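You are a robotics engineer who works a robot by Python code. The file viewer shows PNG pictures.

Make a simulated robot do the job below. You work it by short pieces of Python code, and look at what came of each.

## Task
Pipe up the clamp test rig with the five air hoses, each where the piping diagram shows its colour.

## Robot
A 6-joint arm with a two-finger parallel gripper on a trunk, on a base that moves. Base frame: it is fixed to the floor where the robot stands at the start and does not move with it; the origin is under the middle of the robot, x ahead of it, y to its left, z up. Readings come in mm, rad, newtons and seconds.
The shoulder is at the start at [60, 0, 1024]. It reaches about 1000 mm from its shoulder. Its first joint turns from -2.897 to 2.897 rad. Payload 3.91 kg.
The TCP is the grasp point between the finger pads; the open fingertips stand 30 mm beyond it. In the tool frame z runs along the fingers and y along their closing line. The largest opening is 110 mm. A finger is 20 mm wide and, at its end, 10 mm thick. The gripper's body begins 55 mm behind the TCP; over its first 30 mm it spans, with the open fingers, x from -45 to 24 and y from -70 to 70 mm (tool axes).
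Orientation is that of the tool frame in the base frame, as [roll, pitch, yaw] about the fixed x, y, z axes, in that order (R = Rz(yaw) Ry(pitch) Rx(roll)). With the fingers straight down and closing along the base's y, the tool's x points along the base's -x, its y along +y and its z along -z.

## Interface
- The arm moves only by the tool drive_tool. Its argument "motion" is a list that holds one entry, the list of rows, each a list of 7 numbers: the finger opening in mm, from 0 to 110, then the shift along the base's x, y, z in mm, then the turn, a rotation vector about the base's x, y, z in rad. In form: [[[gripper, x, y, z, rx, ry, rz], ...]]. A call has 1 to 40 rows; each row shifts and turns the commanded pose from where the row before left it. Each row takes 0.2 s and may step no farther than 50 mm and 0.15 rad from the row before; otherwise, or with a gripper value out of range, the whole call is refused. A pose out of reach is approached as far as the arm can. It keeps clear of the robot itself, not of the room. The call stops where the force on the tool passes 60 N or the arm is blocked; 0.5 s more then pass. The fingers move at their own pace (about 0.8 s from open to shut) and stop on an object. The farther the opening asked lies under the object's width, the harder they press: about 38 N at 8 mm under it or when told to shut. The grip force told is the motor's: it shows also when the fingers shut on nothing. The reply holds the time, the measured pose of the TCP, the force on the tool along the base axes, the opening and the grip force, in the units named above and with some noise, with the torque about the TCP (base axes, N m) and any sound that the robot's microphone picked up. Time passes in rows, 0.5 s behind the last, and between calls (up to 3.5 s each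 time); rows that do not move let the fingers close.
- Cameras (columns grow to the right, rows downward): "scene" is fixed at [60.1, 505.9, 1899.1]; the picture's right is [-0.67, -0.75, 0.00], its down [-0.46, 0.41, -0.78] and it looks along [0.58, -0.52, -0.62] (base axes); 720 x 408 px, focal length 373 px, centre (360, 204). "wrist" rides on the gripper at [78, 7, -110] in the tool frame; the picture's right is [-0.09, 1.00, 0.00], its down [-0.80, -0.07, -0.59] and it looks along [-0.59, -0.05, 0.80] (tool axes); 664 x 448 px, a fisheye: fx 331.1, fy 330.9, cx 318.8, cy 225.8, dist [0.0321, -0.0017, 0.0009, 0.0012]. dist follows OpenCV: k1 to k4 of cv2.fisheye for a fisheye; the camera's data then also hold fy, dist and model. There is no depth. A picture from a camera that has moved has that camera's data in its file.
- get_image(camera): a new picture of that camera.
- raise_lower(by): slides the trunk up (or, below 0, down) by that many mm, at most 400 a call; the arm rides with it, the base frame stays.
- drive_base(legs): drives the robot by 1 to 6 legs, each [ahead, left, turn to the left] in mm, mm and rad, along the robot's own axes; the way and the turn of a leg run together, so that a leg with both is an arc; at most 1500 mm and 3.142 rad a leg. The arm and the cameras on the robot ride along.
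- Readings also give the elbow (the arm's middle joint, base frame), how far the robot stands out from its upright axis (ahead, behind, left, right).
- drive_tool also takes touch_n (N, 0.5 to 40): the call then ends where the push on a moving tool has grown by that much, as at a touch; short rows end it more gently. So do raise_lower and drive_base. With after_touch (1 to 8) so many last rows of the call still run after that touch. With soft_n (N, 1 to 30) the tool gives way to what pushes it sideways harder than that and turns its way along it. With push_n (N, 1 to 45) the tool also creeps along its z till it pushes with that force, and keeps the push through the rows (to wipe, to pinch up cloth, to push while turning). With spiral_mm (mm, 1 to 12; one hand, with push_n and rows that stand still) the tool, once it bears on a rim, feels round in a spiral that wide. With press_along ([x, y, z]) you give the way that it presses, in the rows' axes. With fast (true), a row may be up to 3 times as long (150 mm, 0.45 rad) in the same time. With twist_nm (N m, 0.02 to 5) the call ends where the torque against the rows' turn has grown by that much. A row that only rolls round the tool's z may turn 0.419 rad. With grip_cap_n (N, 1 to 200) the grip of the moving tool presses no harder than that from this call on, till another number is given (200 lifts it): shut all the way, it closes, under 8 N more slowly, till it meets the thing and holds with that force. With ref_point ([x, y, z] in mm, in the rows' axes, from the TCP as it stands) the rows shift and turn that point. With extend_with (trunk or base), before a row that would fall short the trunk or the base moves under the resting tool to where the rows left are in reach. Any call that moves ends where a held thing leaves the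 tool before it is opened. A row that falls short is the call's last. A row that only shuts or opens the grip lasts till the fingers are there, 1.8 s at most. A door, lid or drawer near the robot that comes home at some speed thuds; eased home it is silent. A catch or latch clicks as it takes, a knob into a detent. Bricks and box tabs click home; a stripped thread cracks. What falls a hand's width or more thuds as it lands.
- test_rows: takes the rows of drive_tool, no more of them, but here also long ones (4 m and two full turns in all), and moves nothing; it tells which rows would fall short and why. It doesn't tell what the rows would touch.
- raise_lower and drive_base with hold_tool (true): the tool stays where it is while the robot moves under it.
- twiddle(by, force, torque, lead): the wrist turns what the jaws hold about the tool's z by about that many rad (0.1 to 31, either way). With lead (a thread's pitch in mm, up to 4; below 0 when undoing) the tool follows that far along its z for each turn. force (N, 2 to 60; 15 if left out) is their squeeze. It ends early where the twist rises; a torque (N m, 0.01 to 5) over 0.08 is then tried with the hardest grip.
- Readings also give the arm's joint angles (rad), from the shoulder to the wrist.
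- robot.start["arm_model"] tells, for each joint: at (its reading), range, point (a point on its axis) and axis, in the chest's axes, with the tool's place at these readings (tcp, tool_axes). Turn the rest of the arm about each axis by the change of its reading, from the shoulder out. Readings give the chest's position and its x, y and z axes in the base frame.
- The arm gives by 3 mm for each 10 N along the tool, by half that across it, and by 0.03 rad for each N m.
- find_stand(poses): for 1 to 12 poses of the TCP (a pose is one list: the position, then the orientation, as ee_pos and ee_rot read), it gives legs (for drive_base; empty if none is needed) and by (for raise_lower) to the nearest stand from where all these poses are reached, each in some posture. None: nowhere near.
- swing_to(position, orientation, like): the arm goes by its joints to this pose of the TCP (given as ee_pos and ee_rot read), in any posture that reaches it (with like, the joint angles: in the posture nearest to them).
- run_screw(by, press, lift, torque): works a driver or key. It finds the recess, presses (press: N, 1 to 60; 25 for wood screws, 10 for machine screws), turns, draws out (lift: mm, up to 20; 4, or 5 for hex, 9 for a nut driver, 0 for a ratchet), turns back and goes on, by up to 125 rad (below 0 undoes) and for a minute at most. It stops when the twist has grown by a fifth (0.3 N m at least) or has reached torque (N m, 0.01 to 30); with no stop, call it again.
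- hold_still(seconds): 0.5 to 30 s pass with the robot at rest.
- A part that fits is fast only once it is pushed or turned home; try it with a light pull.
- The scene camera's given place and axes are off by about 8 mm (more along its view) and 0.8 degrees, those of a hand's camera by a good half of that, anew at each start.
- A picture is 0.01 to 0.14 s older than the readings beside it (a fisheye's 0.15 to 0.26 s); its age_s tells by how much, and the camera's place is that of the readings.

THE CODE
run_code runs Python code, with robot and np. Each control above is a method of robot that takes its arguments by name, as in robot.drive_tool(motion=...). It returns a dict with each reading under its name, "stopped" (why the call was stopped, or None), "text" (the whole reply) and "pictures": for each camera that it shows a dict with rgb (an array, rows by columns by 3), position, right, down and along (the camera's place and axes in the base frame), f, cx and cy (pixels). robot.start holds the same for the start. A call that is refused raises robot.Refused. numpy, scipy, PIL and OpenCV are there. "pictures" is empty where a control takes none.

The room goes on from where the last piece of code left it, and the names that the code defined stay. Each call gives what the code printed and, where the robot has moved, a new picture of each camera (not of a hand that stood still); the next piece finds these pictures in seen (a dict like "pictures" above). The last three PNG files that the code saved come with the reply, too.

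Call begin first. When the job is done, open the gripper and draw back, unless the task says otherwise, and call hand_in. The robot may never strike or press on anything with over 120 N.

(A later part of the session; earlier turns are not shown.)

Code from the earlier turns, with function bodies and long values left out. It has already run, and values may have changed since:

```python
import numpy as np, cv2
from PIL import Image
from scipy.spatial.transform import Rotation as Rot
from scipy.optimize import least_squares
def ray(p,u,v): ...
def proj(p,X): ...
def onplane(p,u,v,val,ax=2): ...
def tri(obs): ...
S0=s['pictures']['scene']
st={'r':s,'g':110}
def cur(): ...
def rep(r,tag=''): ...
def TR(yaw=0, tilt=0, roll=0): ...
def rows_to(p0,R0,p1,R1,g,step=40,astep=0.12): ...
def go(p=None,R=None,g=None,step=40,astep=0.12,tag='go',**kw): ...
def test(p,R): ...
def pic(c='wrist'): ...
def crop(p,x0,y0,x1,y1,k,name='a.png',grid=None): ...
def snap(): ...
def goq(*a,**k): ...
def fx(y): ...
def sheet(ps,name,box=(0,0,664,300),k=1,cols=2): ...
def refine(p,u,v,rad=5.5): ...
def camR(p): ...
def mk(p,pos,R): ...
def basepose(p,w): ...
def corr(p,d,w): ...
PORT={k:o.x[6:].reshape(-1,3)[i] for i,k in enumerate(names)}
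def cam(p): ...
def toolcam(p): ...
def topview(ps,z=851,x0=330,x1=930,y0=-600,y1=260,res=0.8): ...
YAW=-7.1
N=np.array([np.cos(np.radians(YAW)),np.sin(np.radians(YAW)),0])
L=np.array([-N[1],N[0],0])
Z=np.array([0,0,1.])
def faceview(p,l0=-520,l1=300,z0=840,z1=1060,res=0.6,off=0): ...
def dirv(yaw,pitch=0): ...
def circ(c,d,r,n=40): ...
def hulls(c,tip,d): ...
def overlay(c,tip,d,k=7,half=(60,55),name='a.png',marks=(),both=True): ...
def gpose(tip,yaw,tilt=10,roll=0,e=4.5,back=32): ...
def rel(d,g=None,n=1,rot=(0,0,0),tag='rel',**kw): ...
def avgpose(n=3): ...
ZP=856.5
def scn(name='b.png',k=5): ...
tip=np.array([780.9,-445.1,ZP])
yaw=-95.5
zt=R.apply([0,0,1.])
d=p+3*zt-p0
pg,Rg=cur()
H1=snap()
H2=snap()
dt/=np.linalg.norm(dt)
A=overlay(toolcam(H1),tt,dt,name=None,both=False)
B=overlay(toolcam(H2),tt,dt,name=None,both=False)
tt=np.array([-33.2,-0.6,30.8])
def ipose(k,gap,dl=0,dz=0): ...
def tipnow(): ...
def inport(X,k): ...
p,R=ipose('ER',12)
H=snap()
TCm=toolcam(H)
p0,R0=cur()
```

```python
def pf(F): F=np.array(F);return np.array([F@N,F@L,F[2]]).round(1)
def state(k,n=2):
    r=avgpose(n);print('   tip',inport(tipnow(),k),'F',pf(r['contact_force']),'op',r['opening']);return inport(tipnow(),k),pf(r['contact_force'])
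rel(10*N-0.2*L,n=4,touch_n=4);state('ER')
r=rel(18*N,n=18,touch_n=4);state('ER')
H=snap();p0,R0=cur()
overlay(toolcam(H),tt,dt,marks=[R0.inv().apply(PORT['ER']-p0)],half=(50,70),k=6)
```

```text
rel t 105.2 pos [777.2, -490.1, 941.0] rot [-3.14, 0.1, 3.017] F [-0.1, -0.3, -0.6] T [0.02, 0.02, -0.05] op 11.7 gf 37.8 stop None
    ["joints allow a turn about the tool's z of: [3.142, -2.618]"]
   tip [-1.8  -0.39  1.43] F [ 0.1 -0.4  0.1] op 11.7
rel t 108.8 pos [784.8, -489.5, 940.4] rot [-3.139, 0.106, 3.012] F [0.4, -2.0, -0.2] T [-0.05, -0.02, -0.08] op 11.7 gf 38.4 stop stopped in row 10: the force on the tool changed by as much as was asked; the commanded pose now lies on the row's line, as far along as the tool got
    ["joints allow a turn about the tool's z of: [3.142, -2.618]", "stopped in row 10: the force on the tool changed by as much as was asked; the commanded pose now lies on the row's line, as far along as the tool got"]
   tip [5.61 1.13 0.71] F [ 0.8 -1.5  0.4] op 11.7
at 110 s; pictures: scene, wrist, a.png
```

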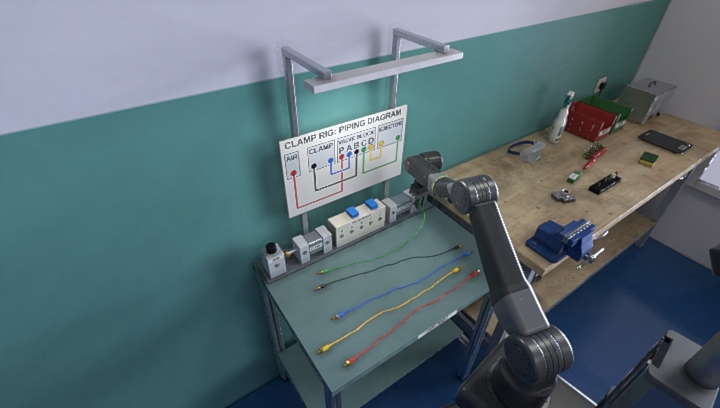

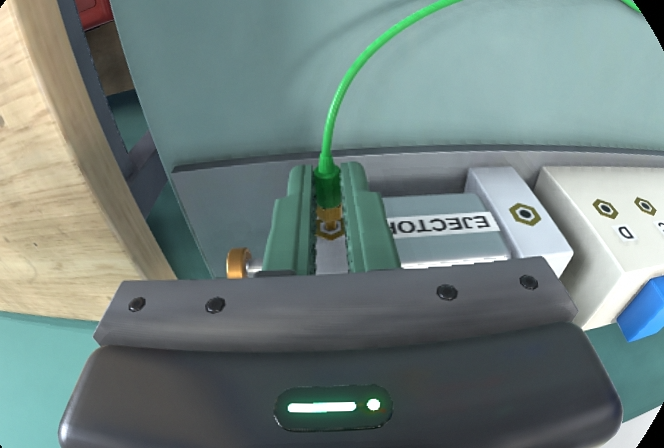

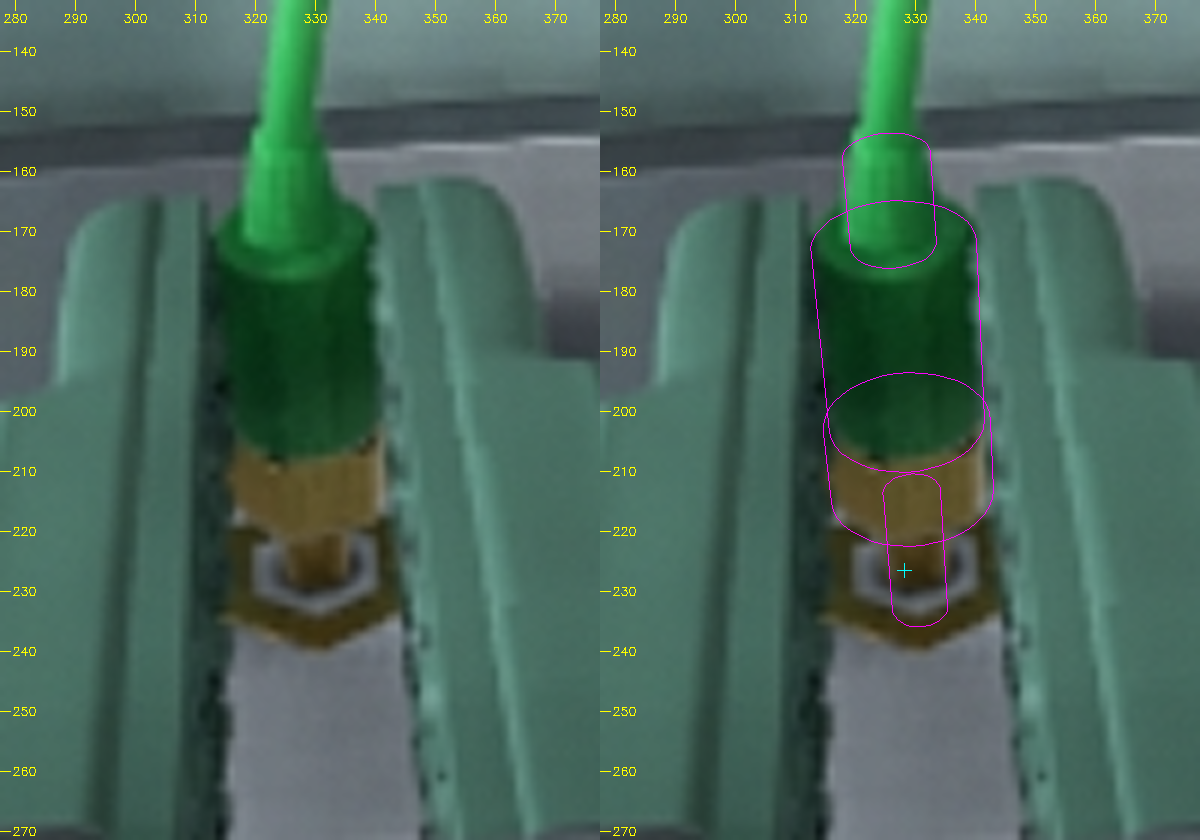

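```python
def relq(d,g=None,n=1,rot=(0,0,0),still=3,**kw):
    if g is not None: st['g']=g
    d=np.array(d,float)/n;rot=np.array(rot,float)/n
    rows=[[float(st['g'])]+list(map(float,d))+list(map(float,rot))]*n+[[float(st['g']),0,0,0,0,0,0]]*still
    r=robot.drive_tool(motion=[rows],**kw);st['r']=r
    known=('clock','ee_pos','ee_rot','contact_force','ft_torque','opening','gripper_force','joint angles','elbow','trunk travel','robot x','stands out','chest ','joints allow','mean force')
    r['extra']=[l for l in r['text'].split('\n') if l and not l.startswith(known)]
    r['F']=pf(r.get('mean force',r['contact_force']))
    return r
for i in range(9):
    r=relq(1.5*N+(-0.4*L if i==0 else 0))
    print(i,inport(tipnow(),'ER'),r['F'],r['ft_torque'],r['opening'],r['extra'])
    if r['F'][0]<-22 or r['stopped']: break
H=snap();p0,R0=cur()
overlay(toolcam(H),tt,dt,marks=[R0.inv().apply(PORT['ER']-p0)],half=(50,70),k=6)
```

```text
0 [5.95 1.05 0.7 ] [-4.7 -0.4  1.4] [0.01, 0.06, -0.04] 11.7 []
1 [ 8.05 -0.01  1.07] [-3.4 -0.7  1.5] [-0.01, 0.06, -0.03] 11.7 []
2 [ 8.51 -0.05  1.1 ] [-4.4 -0.1  1.4] [-0.03, 0.05, -0.03] 11.7 []
3 [ 8.84 -0.47  0.75] [-6.3 -0.2  1.4] [0.01, 0.17, -0.01] 11.7 []
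4 [ 9.58 -0.46  0.34] [-8.8 -0.1  1.1] [0.02, 0.2, -0.02] 11.7 []
5 [10.18 -0.08 -0.63] [-11.3  -0.7   1.4] [0.01, 0.27, -0.01] 11.7 []
6 [12.87  0.65  0.84] [-10.9   0.    1.9] [0.05, 0.22, -0.01] 11.7 []
7 [14.63 -0.54 -0.26] [-10.1  -0.7   1.6] [0.01, 0.18, -0.04] 11.7 ['heard: snap']
8 [14.88 -0.6  -0.23] [-12.5  -1.2   2.2] [0.02, 0.26, 0.03] 11.7 []
at 119 s; pictures: scene, wrist, a.png
```

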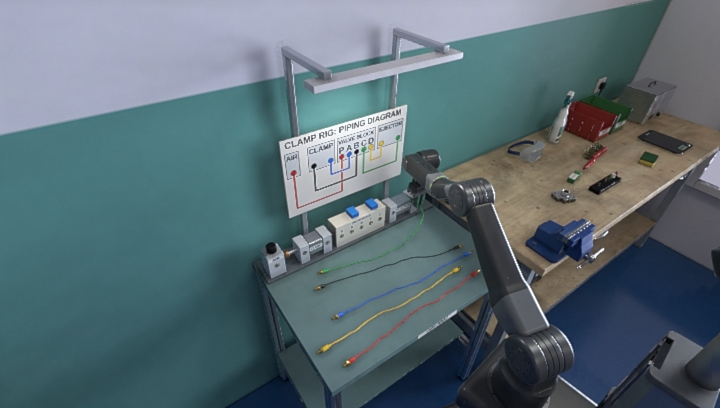

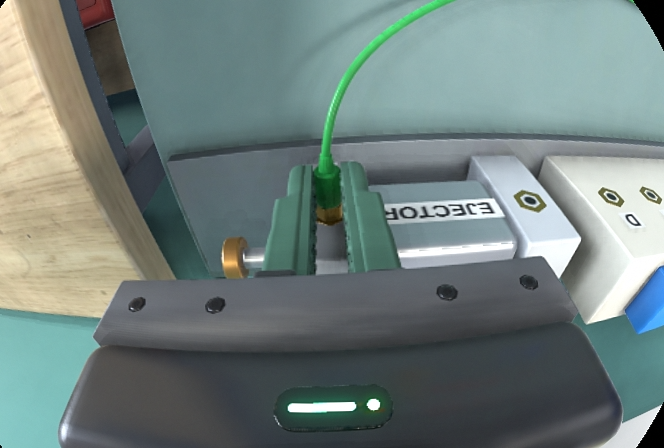

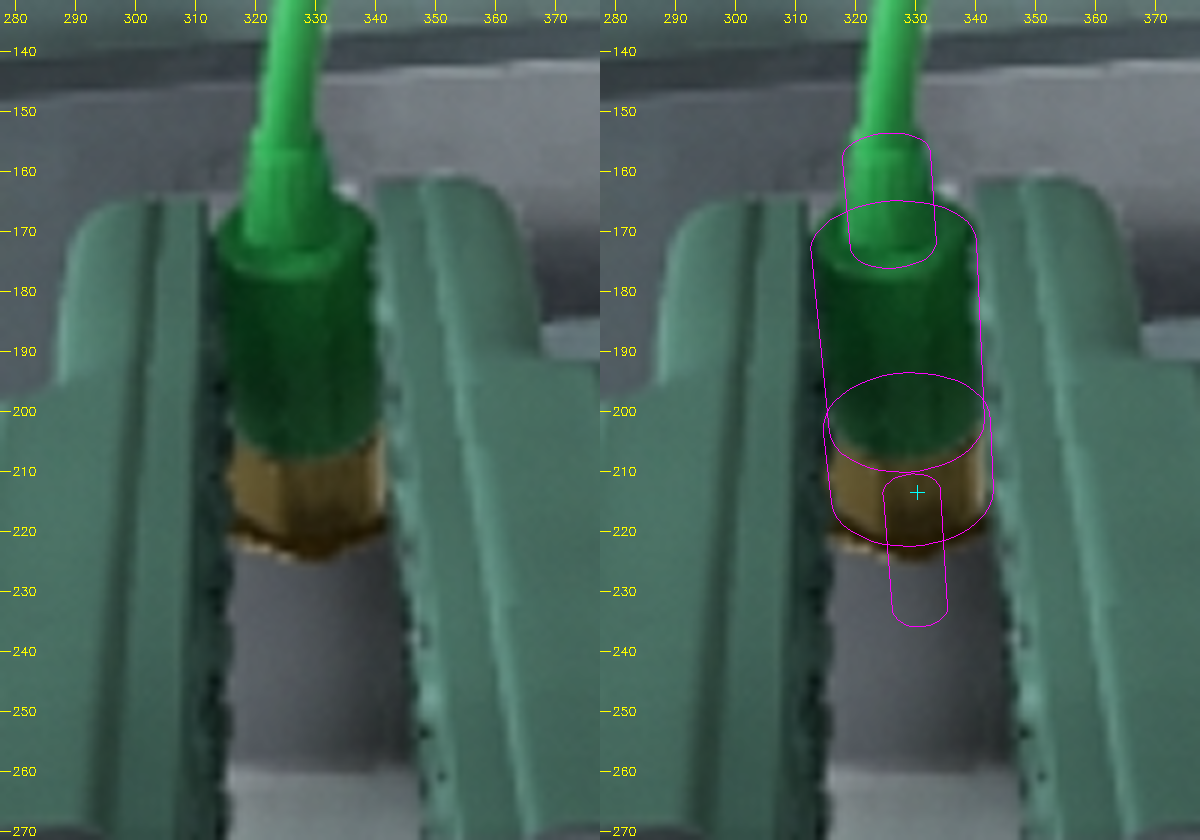

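```python
for d in (1.5,1.0,-4,-3,-1.5,-1.5,-1.0):
    r=relq(d*N,n=2)
    print(d,inport(tipnow(),'ER'),r['F'],r['opening'],r['extra'])
    if r['F'][0]>5: break
```

```text
1.5 [14.86 -0.69 -0.41] [-15.1   0.5   2. ] 11.7 []
1.0 [14.9  -0.64 -0.38] [-18.4   0.4   1.8] 11.7 []
-4 [14.93 -0.59 -0.29] [-9.3  0.9  1.4] 11.7 []
-3 [14.95 -0.62 -0.3 ] [-2.   0.6  0.5] 11.7 []
-1.5 [14.93 -0.61 -0.25] [ 4.8 -0.4 -0.4] 11.7 []
-1.5 [13.39 -0.71 -0.34] [ 9.2 -0.3 -2.1] 11.7 []
at 126 s; pictures: scene, wrist
```

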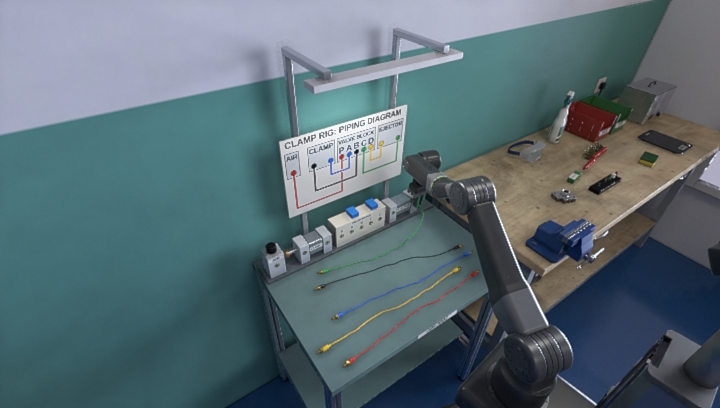

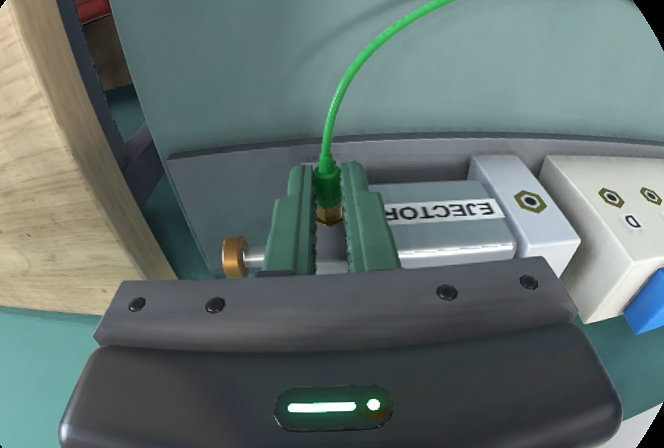

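```python
for d in (3,3,3,2,1.5):
    r=relq(d*N,n=2)
    print(d,inport(tipnow(),'ER'),r['F'],r['opening'],r['extra'])
    if r['F'][0]<-16: break
r=relq((r['F'][0]+3)/2.6*N,n=2);print(inport(tipnow(),'ER'),r['F'])
r=relq([0,0,0],g=26);print(r['F'],r['opening'],r['extra'])
H1=snap()
r=relq([0,0,35]-8*N,n=3,touch_n=3);print(r['F'],r['extra'])
H2=snap()
A=crop(H1,280,140,380,260,6,None,grid=10);B=crop(H2,280,90,380,210,6,None,grid=10)
Image.fromarray(np.hstack([A,B])).save('a.png')
```

```text
3 [13.42 -0.66 -0.3 ] [-0.   1.   0.2] 11.7 []
3 [13.53 -0.78 -0.35] [-8.3  2.5  1.7] 11.7 []
3 [14.87  0.66 -0.24] [-14.8   1.7   2.6] 11.7 []
2 [14.83  0.58 -0.46] [-21.5   2.6   1.7] 11.7 []
[14.9   0.57 -0.25] [-5.7  2.1  1.1]
[-0.1  0.4 -0.1] 25.5 []
[ 0.2 -0.1 -0.2] []
at 136 s; pictures: scene, wrist, a.png
```

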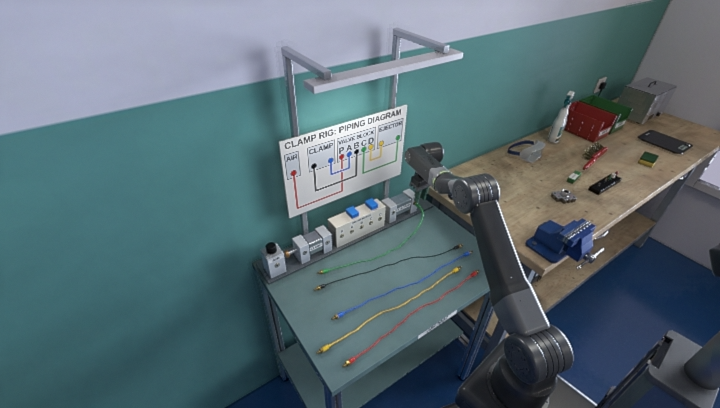

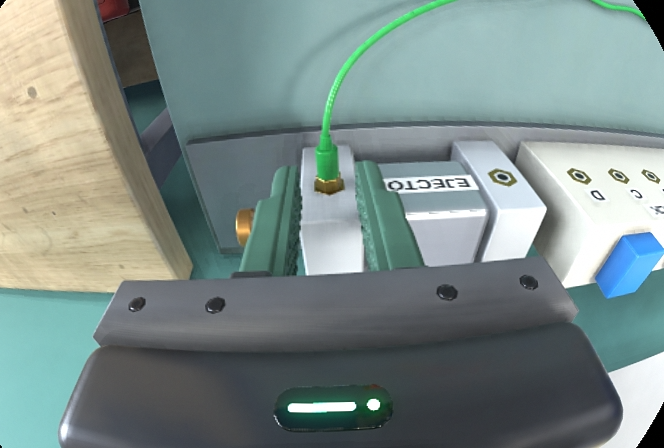

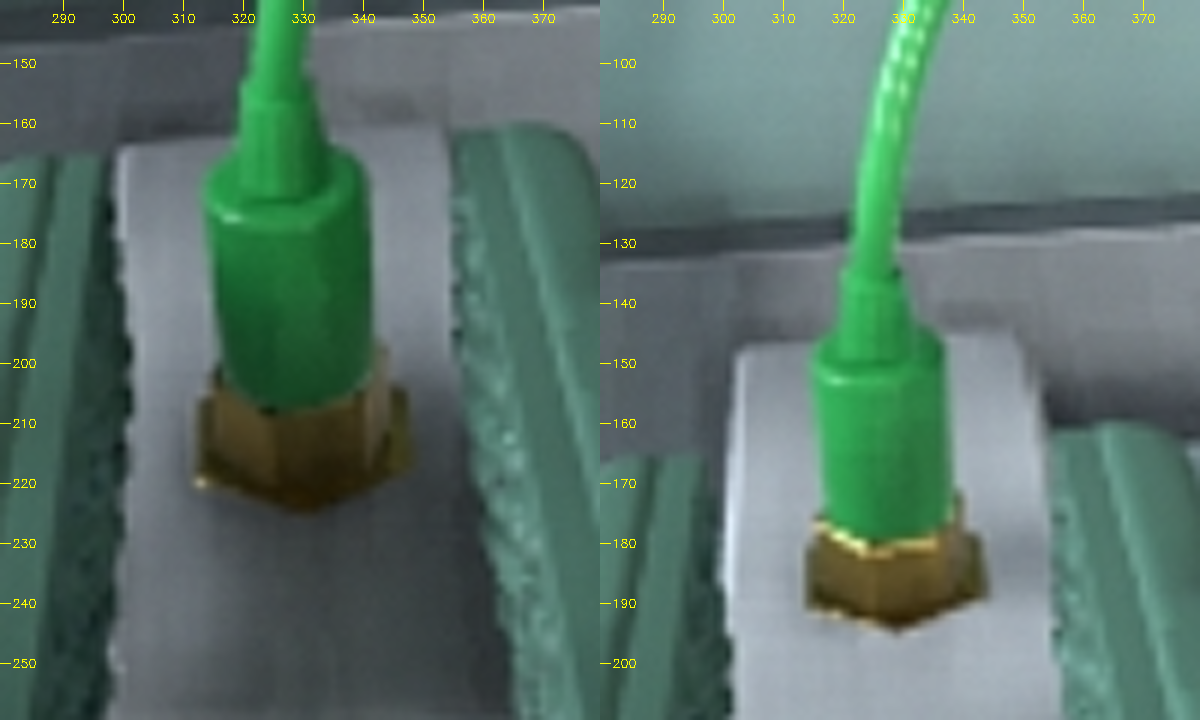

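```python
# scene camera correction from known points (pixels read from the 4x crop of the start picture)
sp={'AIR':(188,700),'CL':(299,651),'CR':(389,609),'P':(447,583),'A':(487,566),'B':(526,548),'C':(563,531),'D':(599,514),'EL':(654,490),'ER':(737,453)}
pts=[(PORT[k],v) for k,v in sp.items()]+[([780.9,-445.1,ZP],(722,530)),([722.3,-518,ZP],(816,526)),([833,160,ZP],(198,802)),([738,88,ZP],(334,826))]
def scam(p,x):
    R=Rot.from_matrix(camR(S0));return mk(p,S0['position']+R.apply(x[:3]),R*Rot.from_rotvec(x[3:]))
def fs(x):
    c=scam(S0,x);return np.concatenate([proj(c,X)-[230+u/4-.5,90+v/4-.5] for X,(u,v) in pts]+[x[:3]/20,x[3:]/0.03])
o=least_squares(fs,np.zeros(6));DS=o.x;print(DS,np.sqrt(np.mean(o.fun**2)))
def stop_(name='b.png'):
    p=pic('scene');c=scam(p,DS);Image.fromarray(topview(c,z=ZP,res=0.7)).save(name);return c
go([740,-470,1020],None)
go([690,-100,1040],TR(40,0),g=30)
go([740,-30,1000],TR(75,0))
Sx=stop_()
H=snap();c=cam(H)
Image.fromarray(topview(c,z=ZP,x0=690,x1=870,y0=-80,y1=140,res=0.2)).save('a.png')
```

```text
[ 5.819  5.553  5.271 -0.006  0.007 -0.016] 0.2709589065403827
go t 138.0 pos [738.1, -468.8, 1022.0] rot [-3.141, 0.1, 3.016] F [-0.1, 0.0, 0.1] T [0.0, -0.01, 0.0] op 25.5 gf 0.1 stop None
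    ["joints allow a turn about the tool's z of: [3.142, -2.618]"]
go t 141.2 pos [692.0, -103.3, 1038.6] rot [3.14, -0.001, -2.444] F [-0.3, 0.0, 0.3] T [-0.01, -0.02, -0.03] op 29.8 gf 0.1 stop None
    ["joints allow a turn about the tool's z of: [3.491, -2.443]"]
go t 142.9 pos [740.3, -28.6, 999.5] rot [3.141, 0.004, -1.827] F [-0.5, -0.4, 0.8] T [-0.01, 0.02, 0.0] op 29.8 gf 0.1 stop None
    ["joints allow a turn about the tool's z of: [4.014, -1.92]"]
at 143 s; pictures: scene, wrist, b.png, a.png
```

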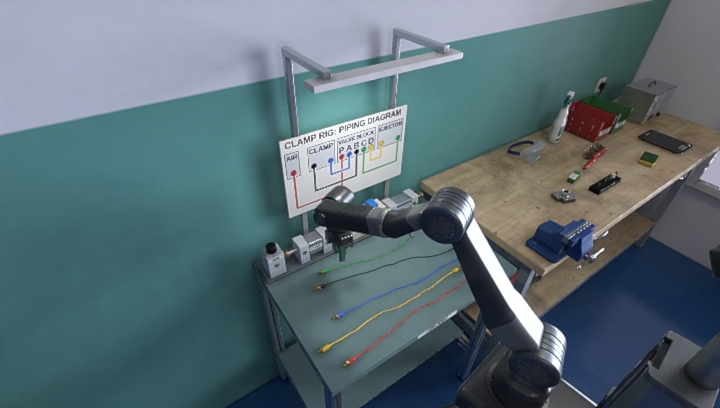

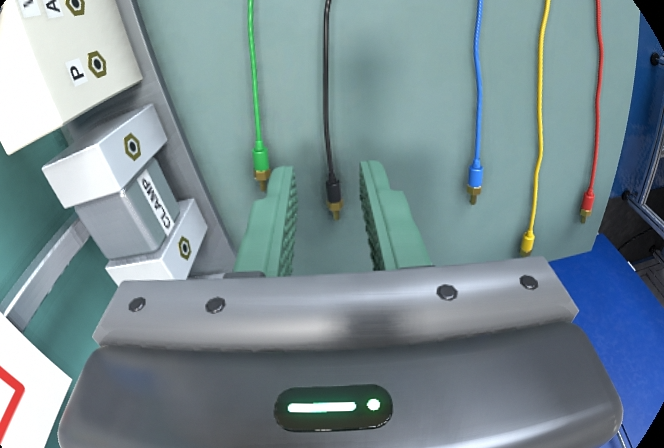

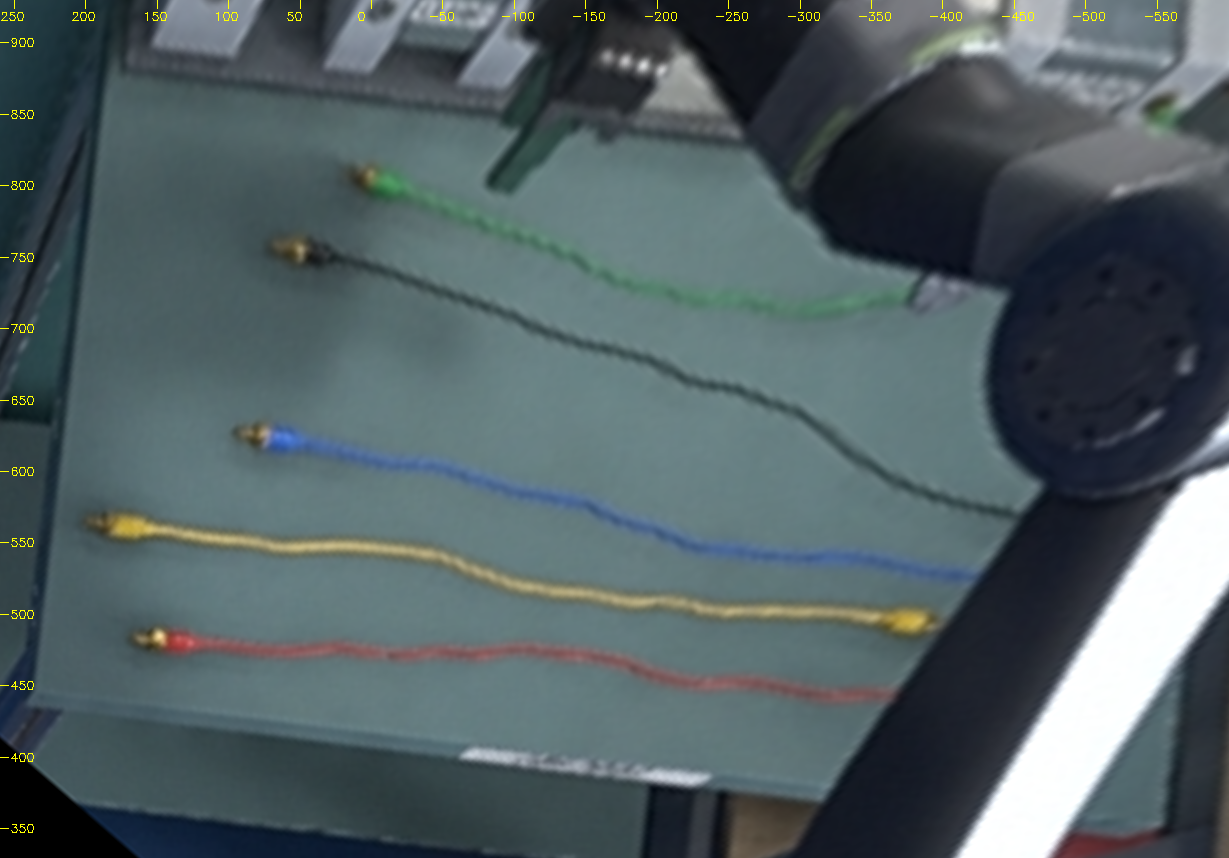

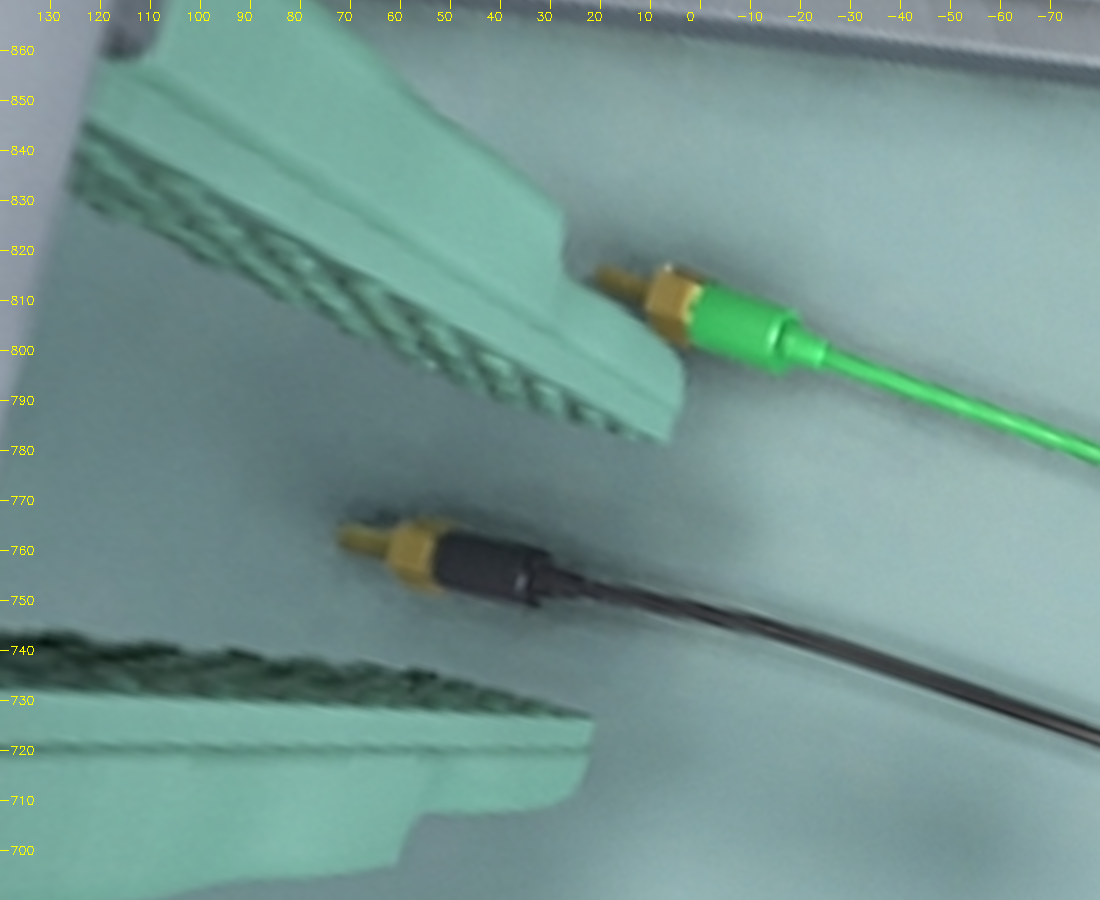

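```python
def hover(tip_,yaw_,tilt=10,roll=0,g=24,h=25,via=True):
    global tip,yaw,GP,H
    tip=np.array([tip_[0],tip_[1],ZP if len(tip_)<3 else tip_[2]]);yaw=yaw_;GP=dict(tilt=tilt,roll=roll)
    p,R=gpose(tip,yaw,**GP);zt=R.apply([0,0,1.])
    if via: goq(p-90*zt,R,g=g)
    goq(p-h*zt,R,g=g,step=20,touch_n=4)
    avgpose(1)
    H=snap();overlay(cam(H),tip,dirv(yaw));print(st['r']['ee_pos'],st['r']['joint angles'])
hover((815.3,21),70.9,roll=-3)
```

```text
[801.3, -16.0, 905.4] [-0.271, 1.026, 0.0, 0.906, 0.124, 1.07, -1.021]
at 148 s; pictures: scene, wrist, a.png
```

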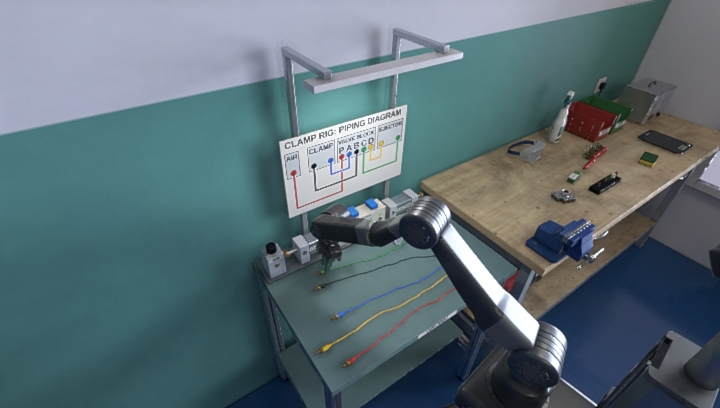

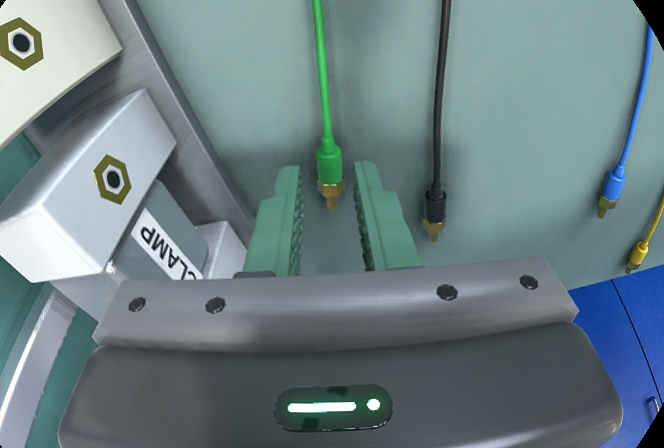

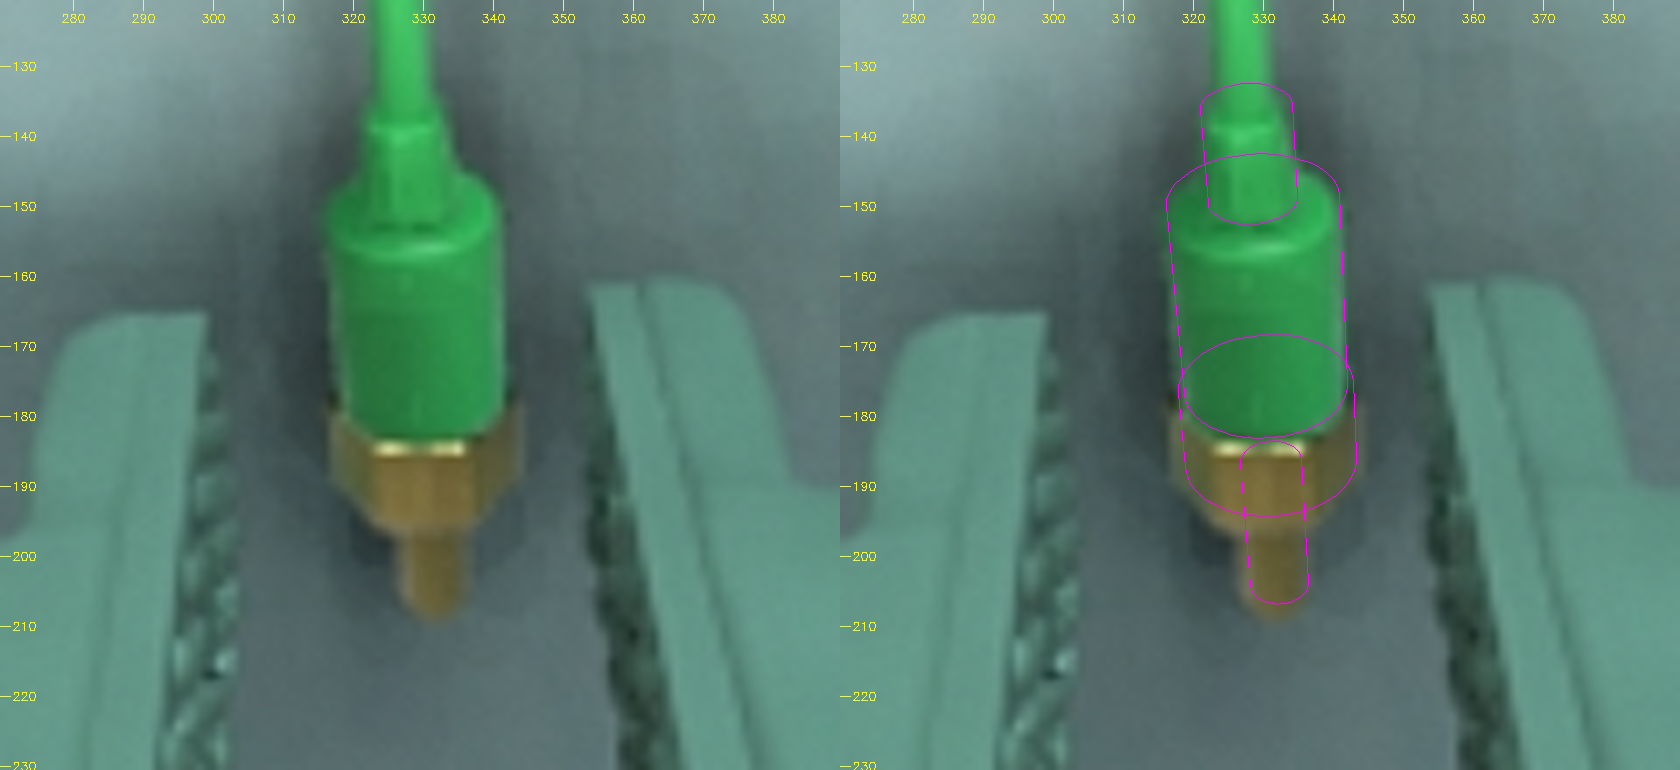

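```python
def grasp(da=0,dl=0,dyaw=0,g=22,lift=45,touch=True,e=4.5):
    global tip,yaw,tt,dt,H1,H2
    tip=tip+da*dirv(yaw)+dl*dirv(yaw+90);yaw+=dyaw
    p,R=gpose(tip,yaw,e=e,**GP);zt=R.apply([0,0,1.])
    avgpose(1);goq(p-8*zt,R,g=g,touch_n=3)
    avgpose(1);p0,_=cur()
    if touch:
        r=relq(p+5*zt-p0,n=13,still=0,touch_n=2.5);print('touch',r['ee_pos'],'planned',p,bool(r['stopped']))
        relq([0,0,0.4],still=1)
    else:
        r=relq(p-p0,n=8,still=0,touch_n=2.5);print('down',r['ee_pos'],'planned',p,r['stopped'])
    r=relq([0,0,0],g=0,still=2);print('grip',r['opening'],r['gripper_force'],r['F'],r['extra'])
    avgpose(1);pg,Rg=cur();H1=snap()
    tt=Rg.inv().apply(tip-pg);dt=Rg.inv().apply(dirv(yaw));print('tt',tt,'dt',dt)
    tt[1]=-0.6;dt[1]=0;dt/=np.linalg.norm(dt)
    r=relq(-lift*zt,n=5,still=0,touch_n=5);print('lift',r['opening'],r['F'],r['extra'])
    H2=snap()
    inhand()
def inhand():
    A=overlay(toolcam(H1),tt,dt,name=None,both=False,half=(40,55));B=overlay(toolcam(H2),tt,dt,name=None,both=True,half=(40,55))
    Image.fromarray(np.hstack([A,B])).save('a.png')
grasp(da=1.3)
```

```text
touch [802.5, -13.2, 882.1] planned [802.564 -11.764 881.578] True
grip 13.3 37.6 [0.1 0.2 0.1] []
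tt [-32.255  -0.323  32.295] dt [-0.984 -0.007  0.181]
lift 13.3 [ 0.3 -0.4 -0.5] []
at 159 s; pictures: scene, wrist, a.png
```

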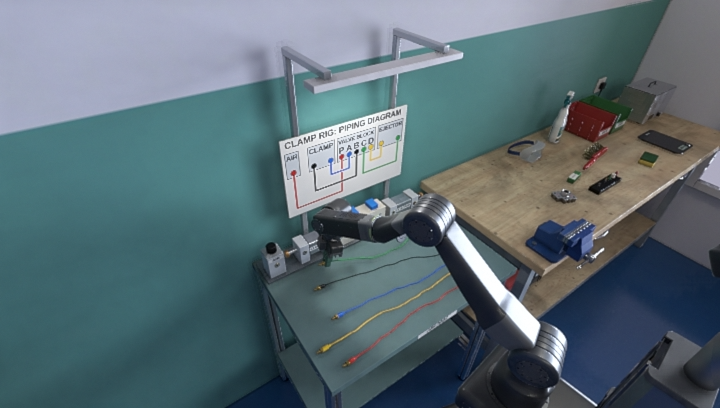

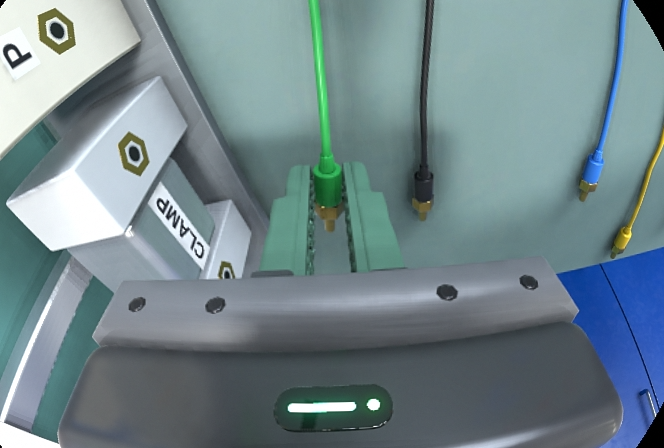

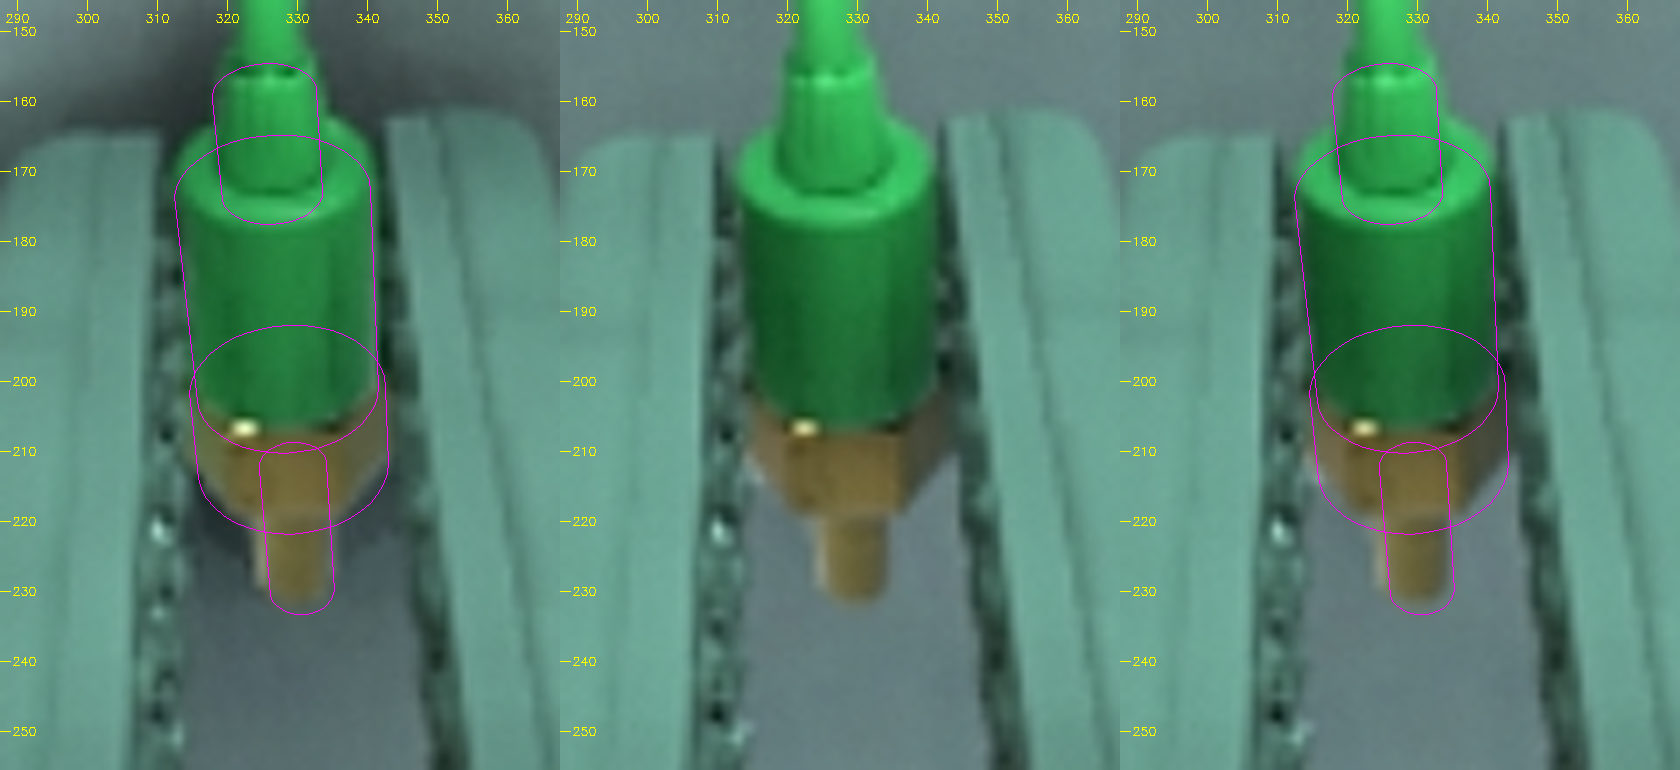

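```python
tt=tt-1.1*dt;tt[1]=-0.75
def portpix(c,k):
    u,v=proj(c,PORT[k]);return refine(c,u,v,rad=7.5)
def align(k,gap=10,pre=50):
    global H,VE
    if pre:
        p,R=ipose(k,pre,dz=10);r=goq(p,R,step=20,astep=0.08)
    avgpose(1)
    p,R=ipose(k,gap);r=goq(p,R,step=10,touch_n=3)
    avgpose(1);H=snap();c=cam(H);TCm=toolcam(H);p0,R0=cur()
    print('FK tip',inport(tipnow(),k),'dir',R0.apply(dt)@np.stack([N,L,Z],1))
    q=portpix(c,k);VE=None
    if q is not None:
        o,d=ray(TCm,*q);o=p0+R0.apply(o);d=R0.apply(d)
        X=o+d*((PORT[k]-o)@N)/(d@N);e=tipnow()-X;VE=np.array([e@N,e@L,e[2]]);print('visual tip',VE.round(2))
    overlay(TCm,tt,dt,marks=[R0.inv().apply(PORT[k]-p0),tt-inport(tipnow(),k)[0]*dt],half=(50,70),k=6)
goq([740,-120,950],TR(40,10),step=20,astep=0.08)
align('C')
Sx=scn()
```

```text
FK tip [-10.96   0.08  -0.23] dir [ 1.    -0.001  0.001]
visual tip [-10.96  -0.6   -0.44]
at 168 s; pictures: scene, wrist, a.png, b.png
```

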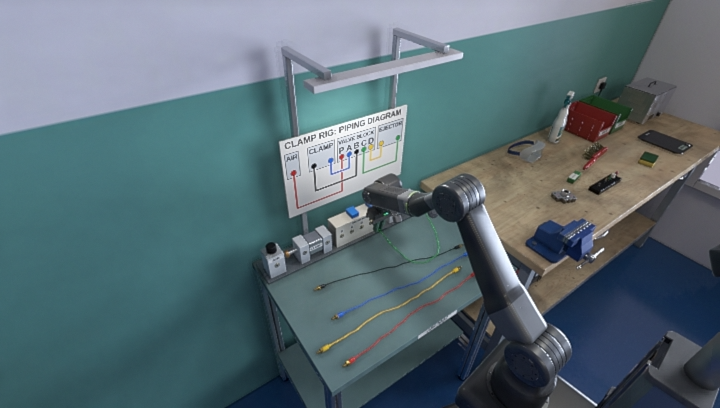

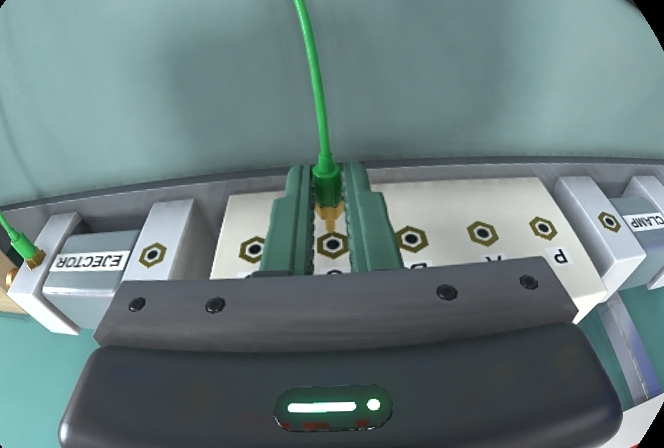

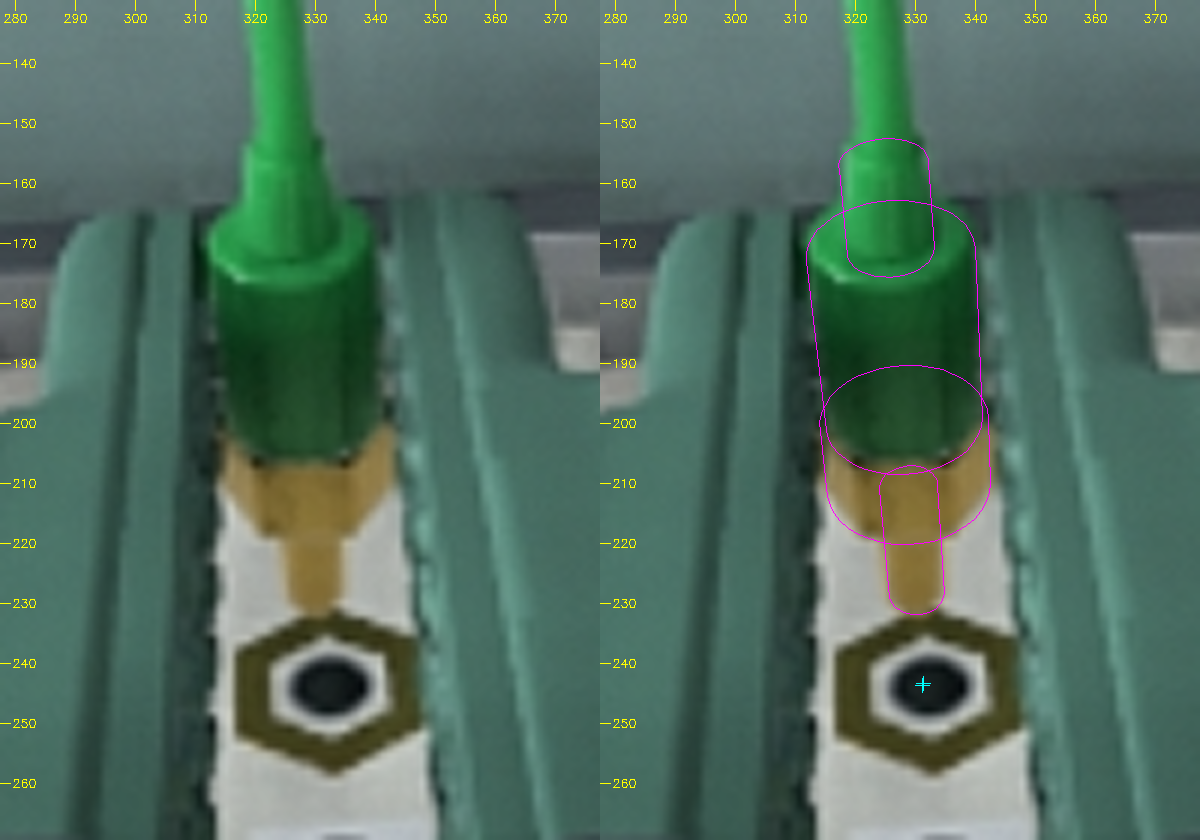

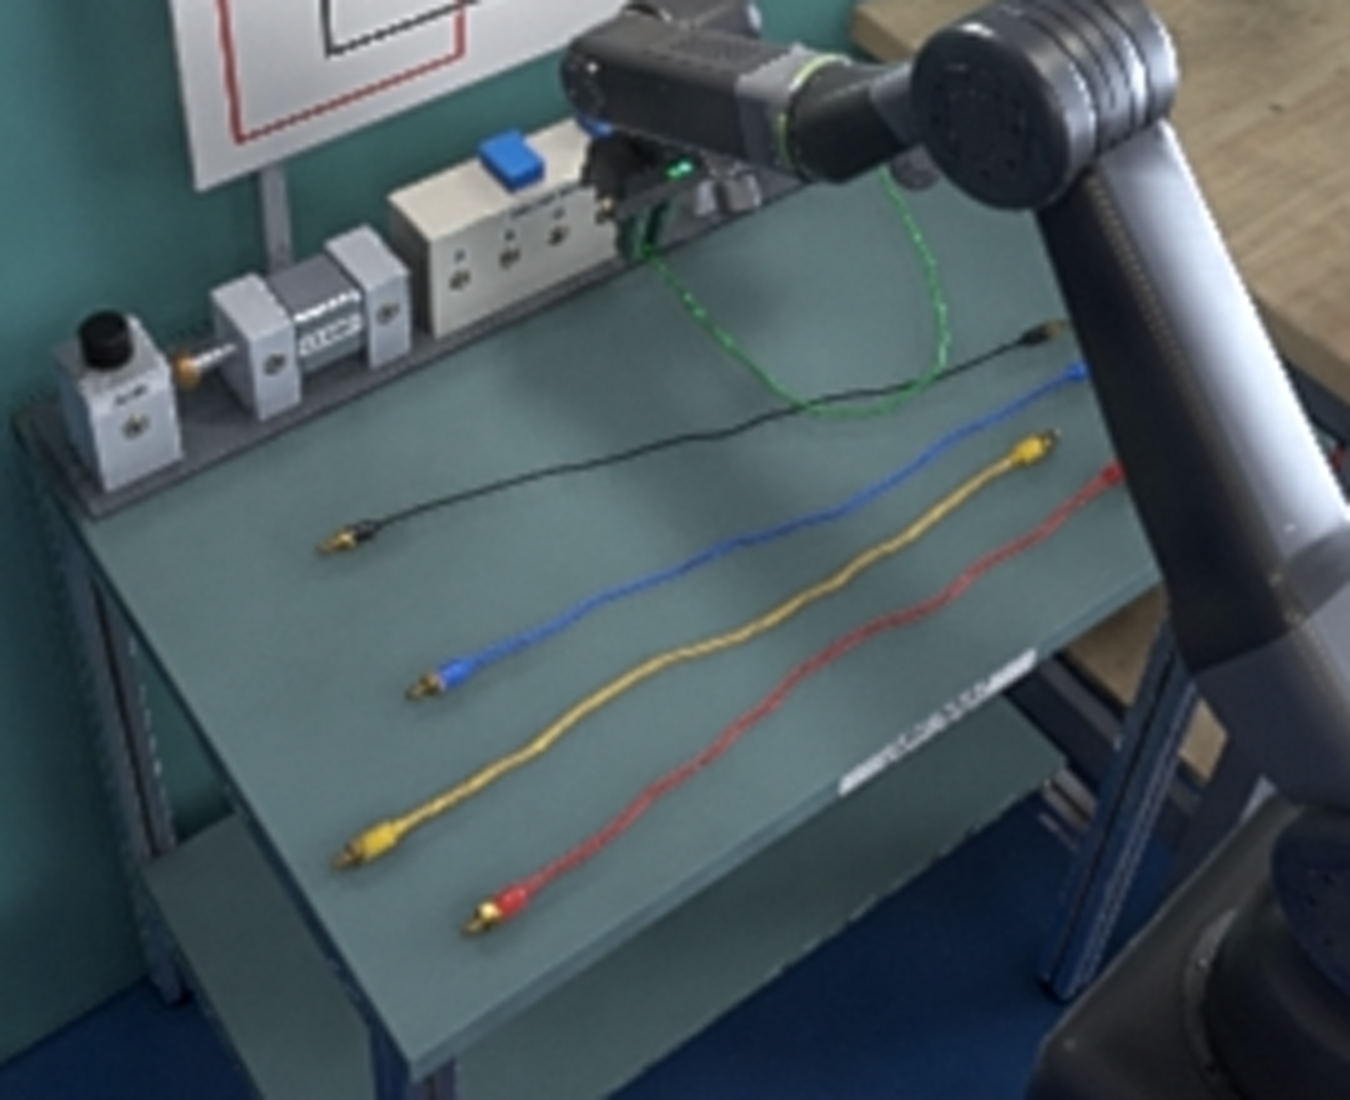

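```python
def insert(k,corr_=True):
    e=VE if (VE is not None and corr_) else np.array([inport(tipnow(),k)[0],0,0])
    r=relq(-e[1]*L-e[2]*Z+(-3-e[0])*N,n=4,touch_n=4)
    print('pre',inport(tipnow(),k),r['F'],r['extra'])
    r=relq(11*N,n=11,still=0,touch_n=4);r=relq([0,0,0],still=3);d=inport(tipnow(),k)
    print('touch',d,r['F'])
    if d[0]<3.0: print('NOT IN BORE');return False
    return push(k)
def push(k):
    snapd=False;F=st['r'].get('F',np.zeros(3))
    for i in range(16):
        lat=np.clip(0.15*(F[1]*L+(F[2]-1)*Z),-.4,.4)
        r=relq(1.5*N+lat);F=r['F'];d=inport(tipnow(),k)
        print(' push',d,F,r['opening'],r['extra'])
        if any('heard' in x for x in r['extra']): snapd=True
        if r['stopped']: return False
        if snapd and F[0]<-16: break
        if F[0]<-26: print('HIGH FORCE, snap',snapd);return False
    if not snapd: print('NO SNAP');return False
    r=relq((F[0]+1)/2.7*N,n=3);print(' ease',inport(tipnow(),k),r['F'])
    for i in range(6):
        r=relq(-1.0*N);print(' pull',inport(tipnow(),k),r['F'],r['extra'])
        if r['F'][0]>4: break
    ok=r['F'][0]>4
    for d in (4,2,1.5,1.5,1.5):
        r=relq(d*N,n=2)
        if r['F'][0]<-13: break
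    print(' home',inport(tipnow(),k),r['F'],r['extra'])
    r=relq((r['F'][0]+2)/2.7*N,n=2);print(' rest',inport(tipnow(),k),r['F'])
    return ok
def release(g=24,up=45):
    global H1,H2
    r=relq([0,0,0],g=g);print('open',r['F'],r['opening'],r['extra'])
    H1=snap()
    r=relq(up*Z-10*N,n=4,touch_n=3);print('up',r['F'],r['extra'])
    H2=snap()
    A=crop(H1,280,140,380,260,6,None,grid=10);B=crop(H2,280,90,380,210,6,None,grid=10)
    Image.fromarray(np.hstack([A,B])).save('a.png')
ok=insert('C');print(ok)
if ok: release()
```

```text
pre [-4.2   0.02 -0.03] [-0.3  0.   0.2] []
touch [6.11 1.26 0.17] [ 0.9 -1.9 -0.9]
 push [6.12 1.29 0.12] [-3.  -0.8 -0.2] 13.3 []
 push [ 7.12  0.5  -0.08] [-3.6 -0.9 -0.4] 13.3 []
 push [ 9.09  0.85 -0.38] [-2.8 -0.8 -0.2] 13.3 []
 push [9.35 0.38 0.12] [-5.1 -1.   1.3] 13.3 []
 push [10.14  0.11 -0.75] [-7.9 -0.1  2.3] 13.3 []
 push [12.28  0.49  0.27] [-11.1   0.3   1.4] 13.3 []
 push [12.55  0.44  0.19] [-12.5  -0.5   1.1] 13.3 []
 push [14.32  0.55 -0.4 ] [-9.8 -0.8  1.7] 13.3 ['heard: snap']
 push [15.3   0.77 -0.3 ] [-9.8 -0.6  1. ] 13.3 []
 push [15.43  0.84 -0.41] [-13.3  -0.3   1.1] 13.3 []
 push [15.48  0.82 -0.63] [-18.    0.7   1.1] 13.3 []
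 ease [15.57  0.71 -0.48] [-2.   1.   0.5]
 pull [15.62  0.7  -0.26] [ 1.7  1.6 -0.4] []
 pull [14.72  0.28 -0.29] [ 4.9  1.7 -1.4] []
 home [16.49 -0.2   0.38] [-16.7   0.5   0.4] []
 rest [16.46 -0.19  0.53] [ 0.4  1.  -0.3]
True
open [ 0.7  0.6 -0.2] 24.4 []
up [-0.1  0.1  0.5] []
at 197 s; pictures: scene, wrist, a.png
```

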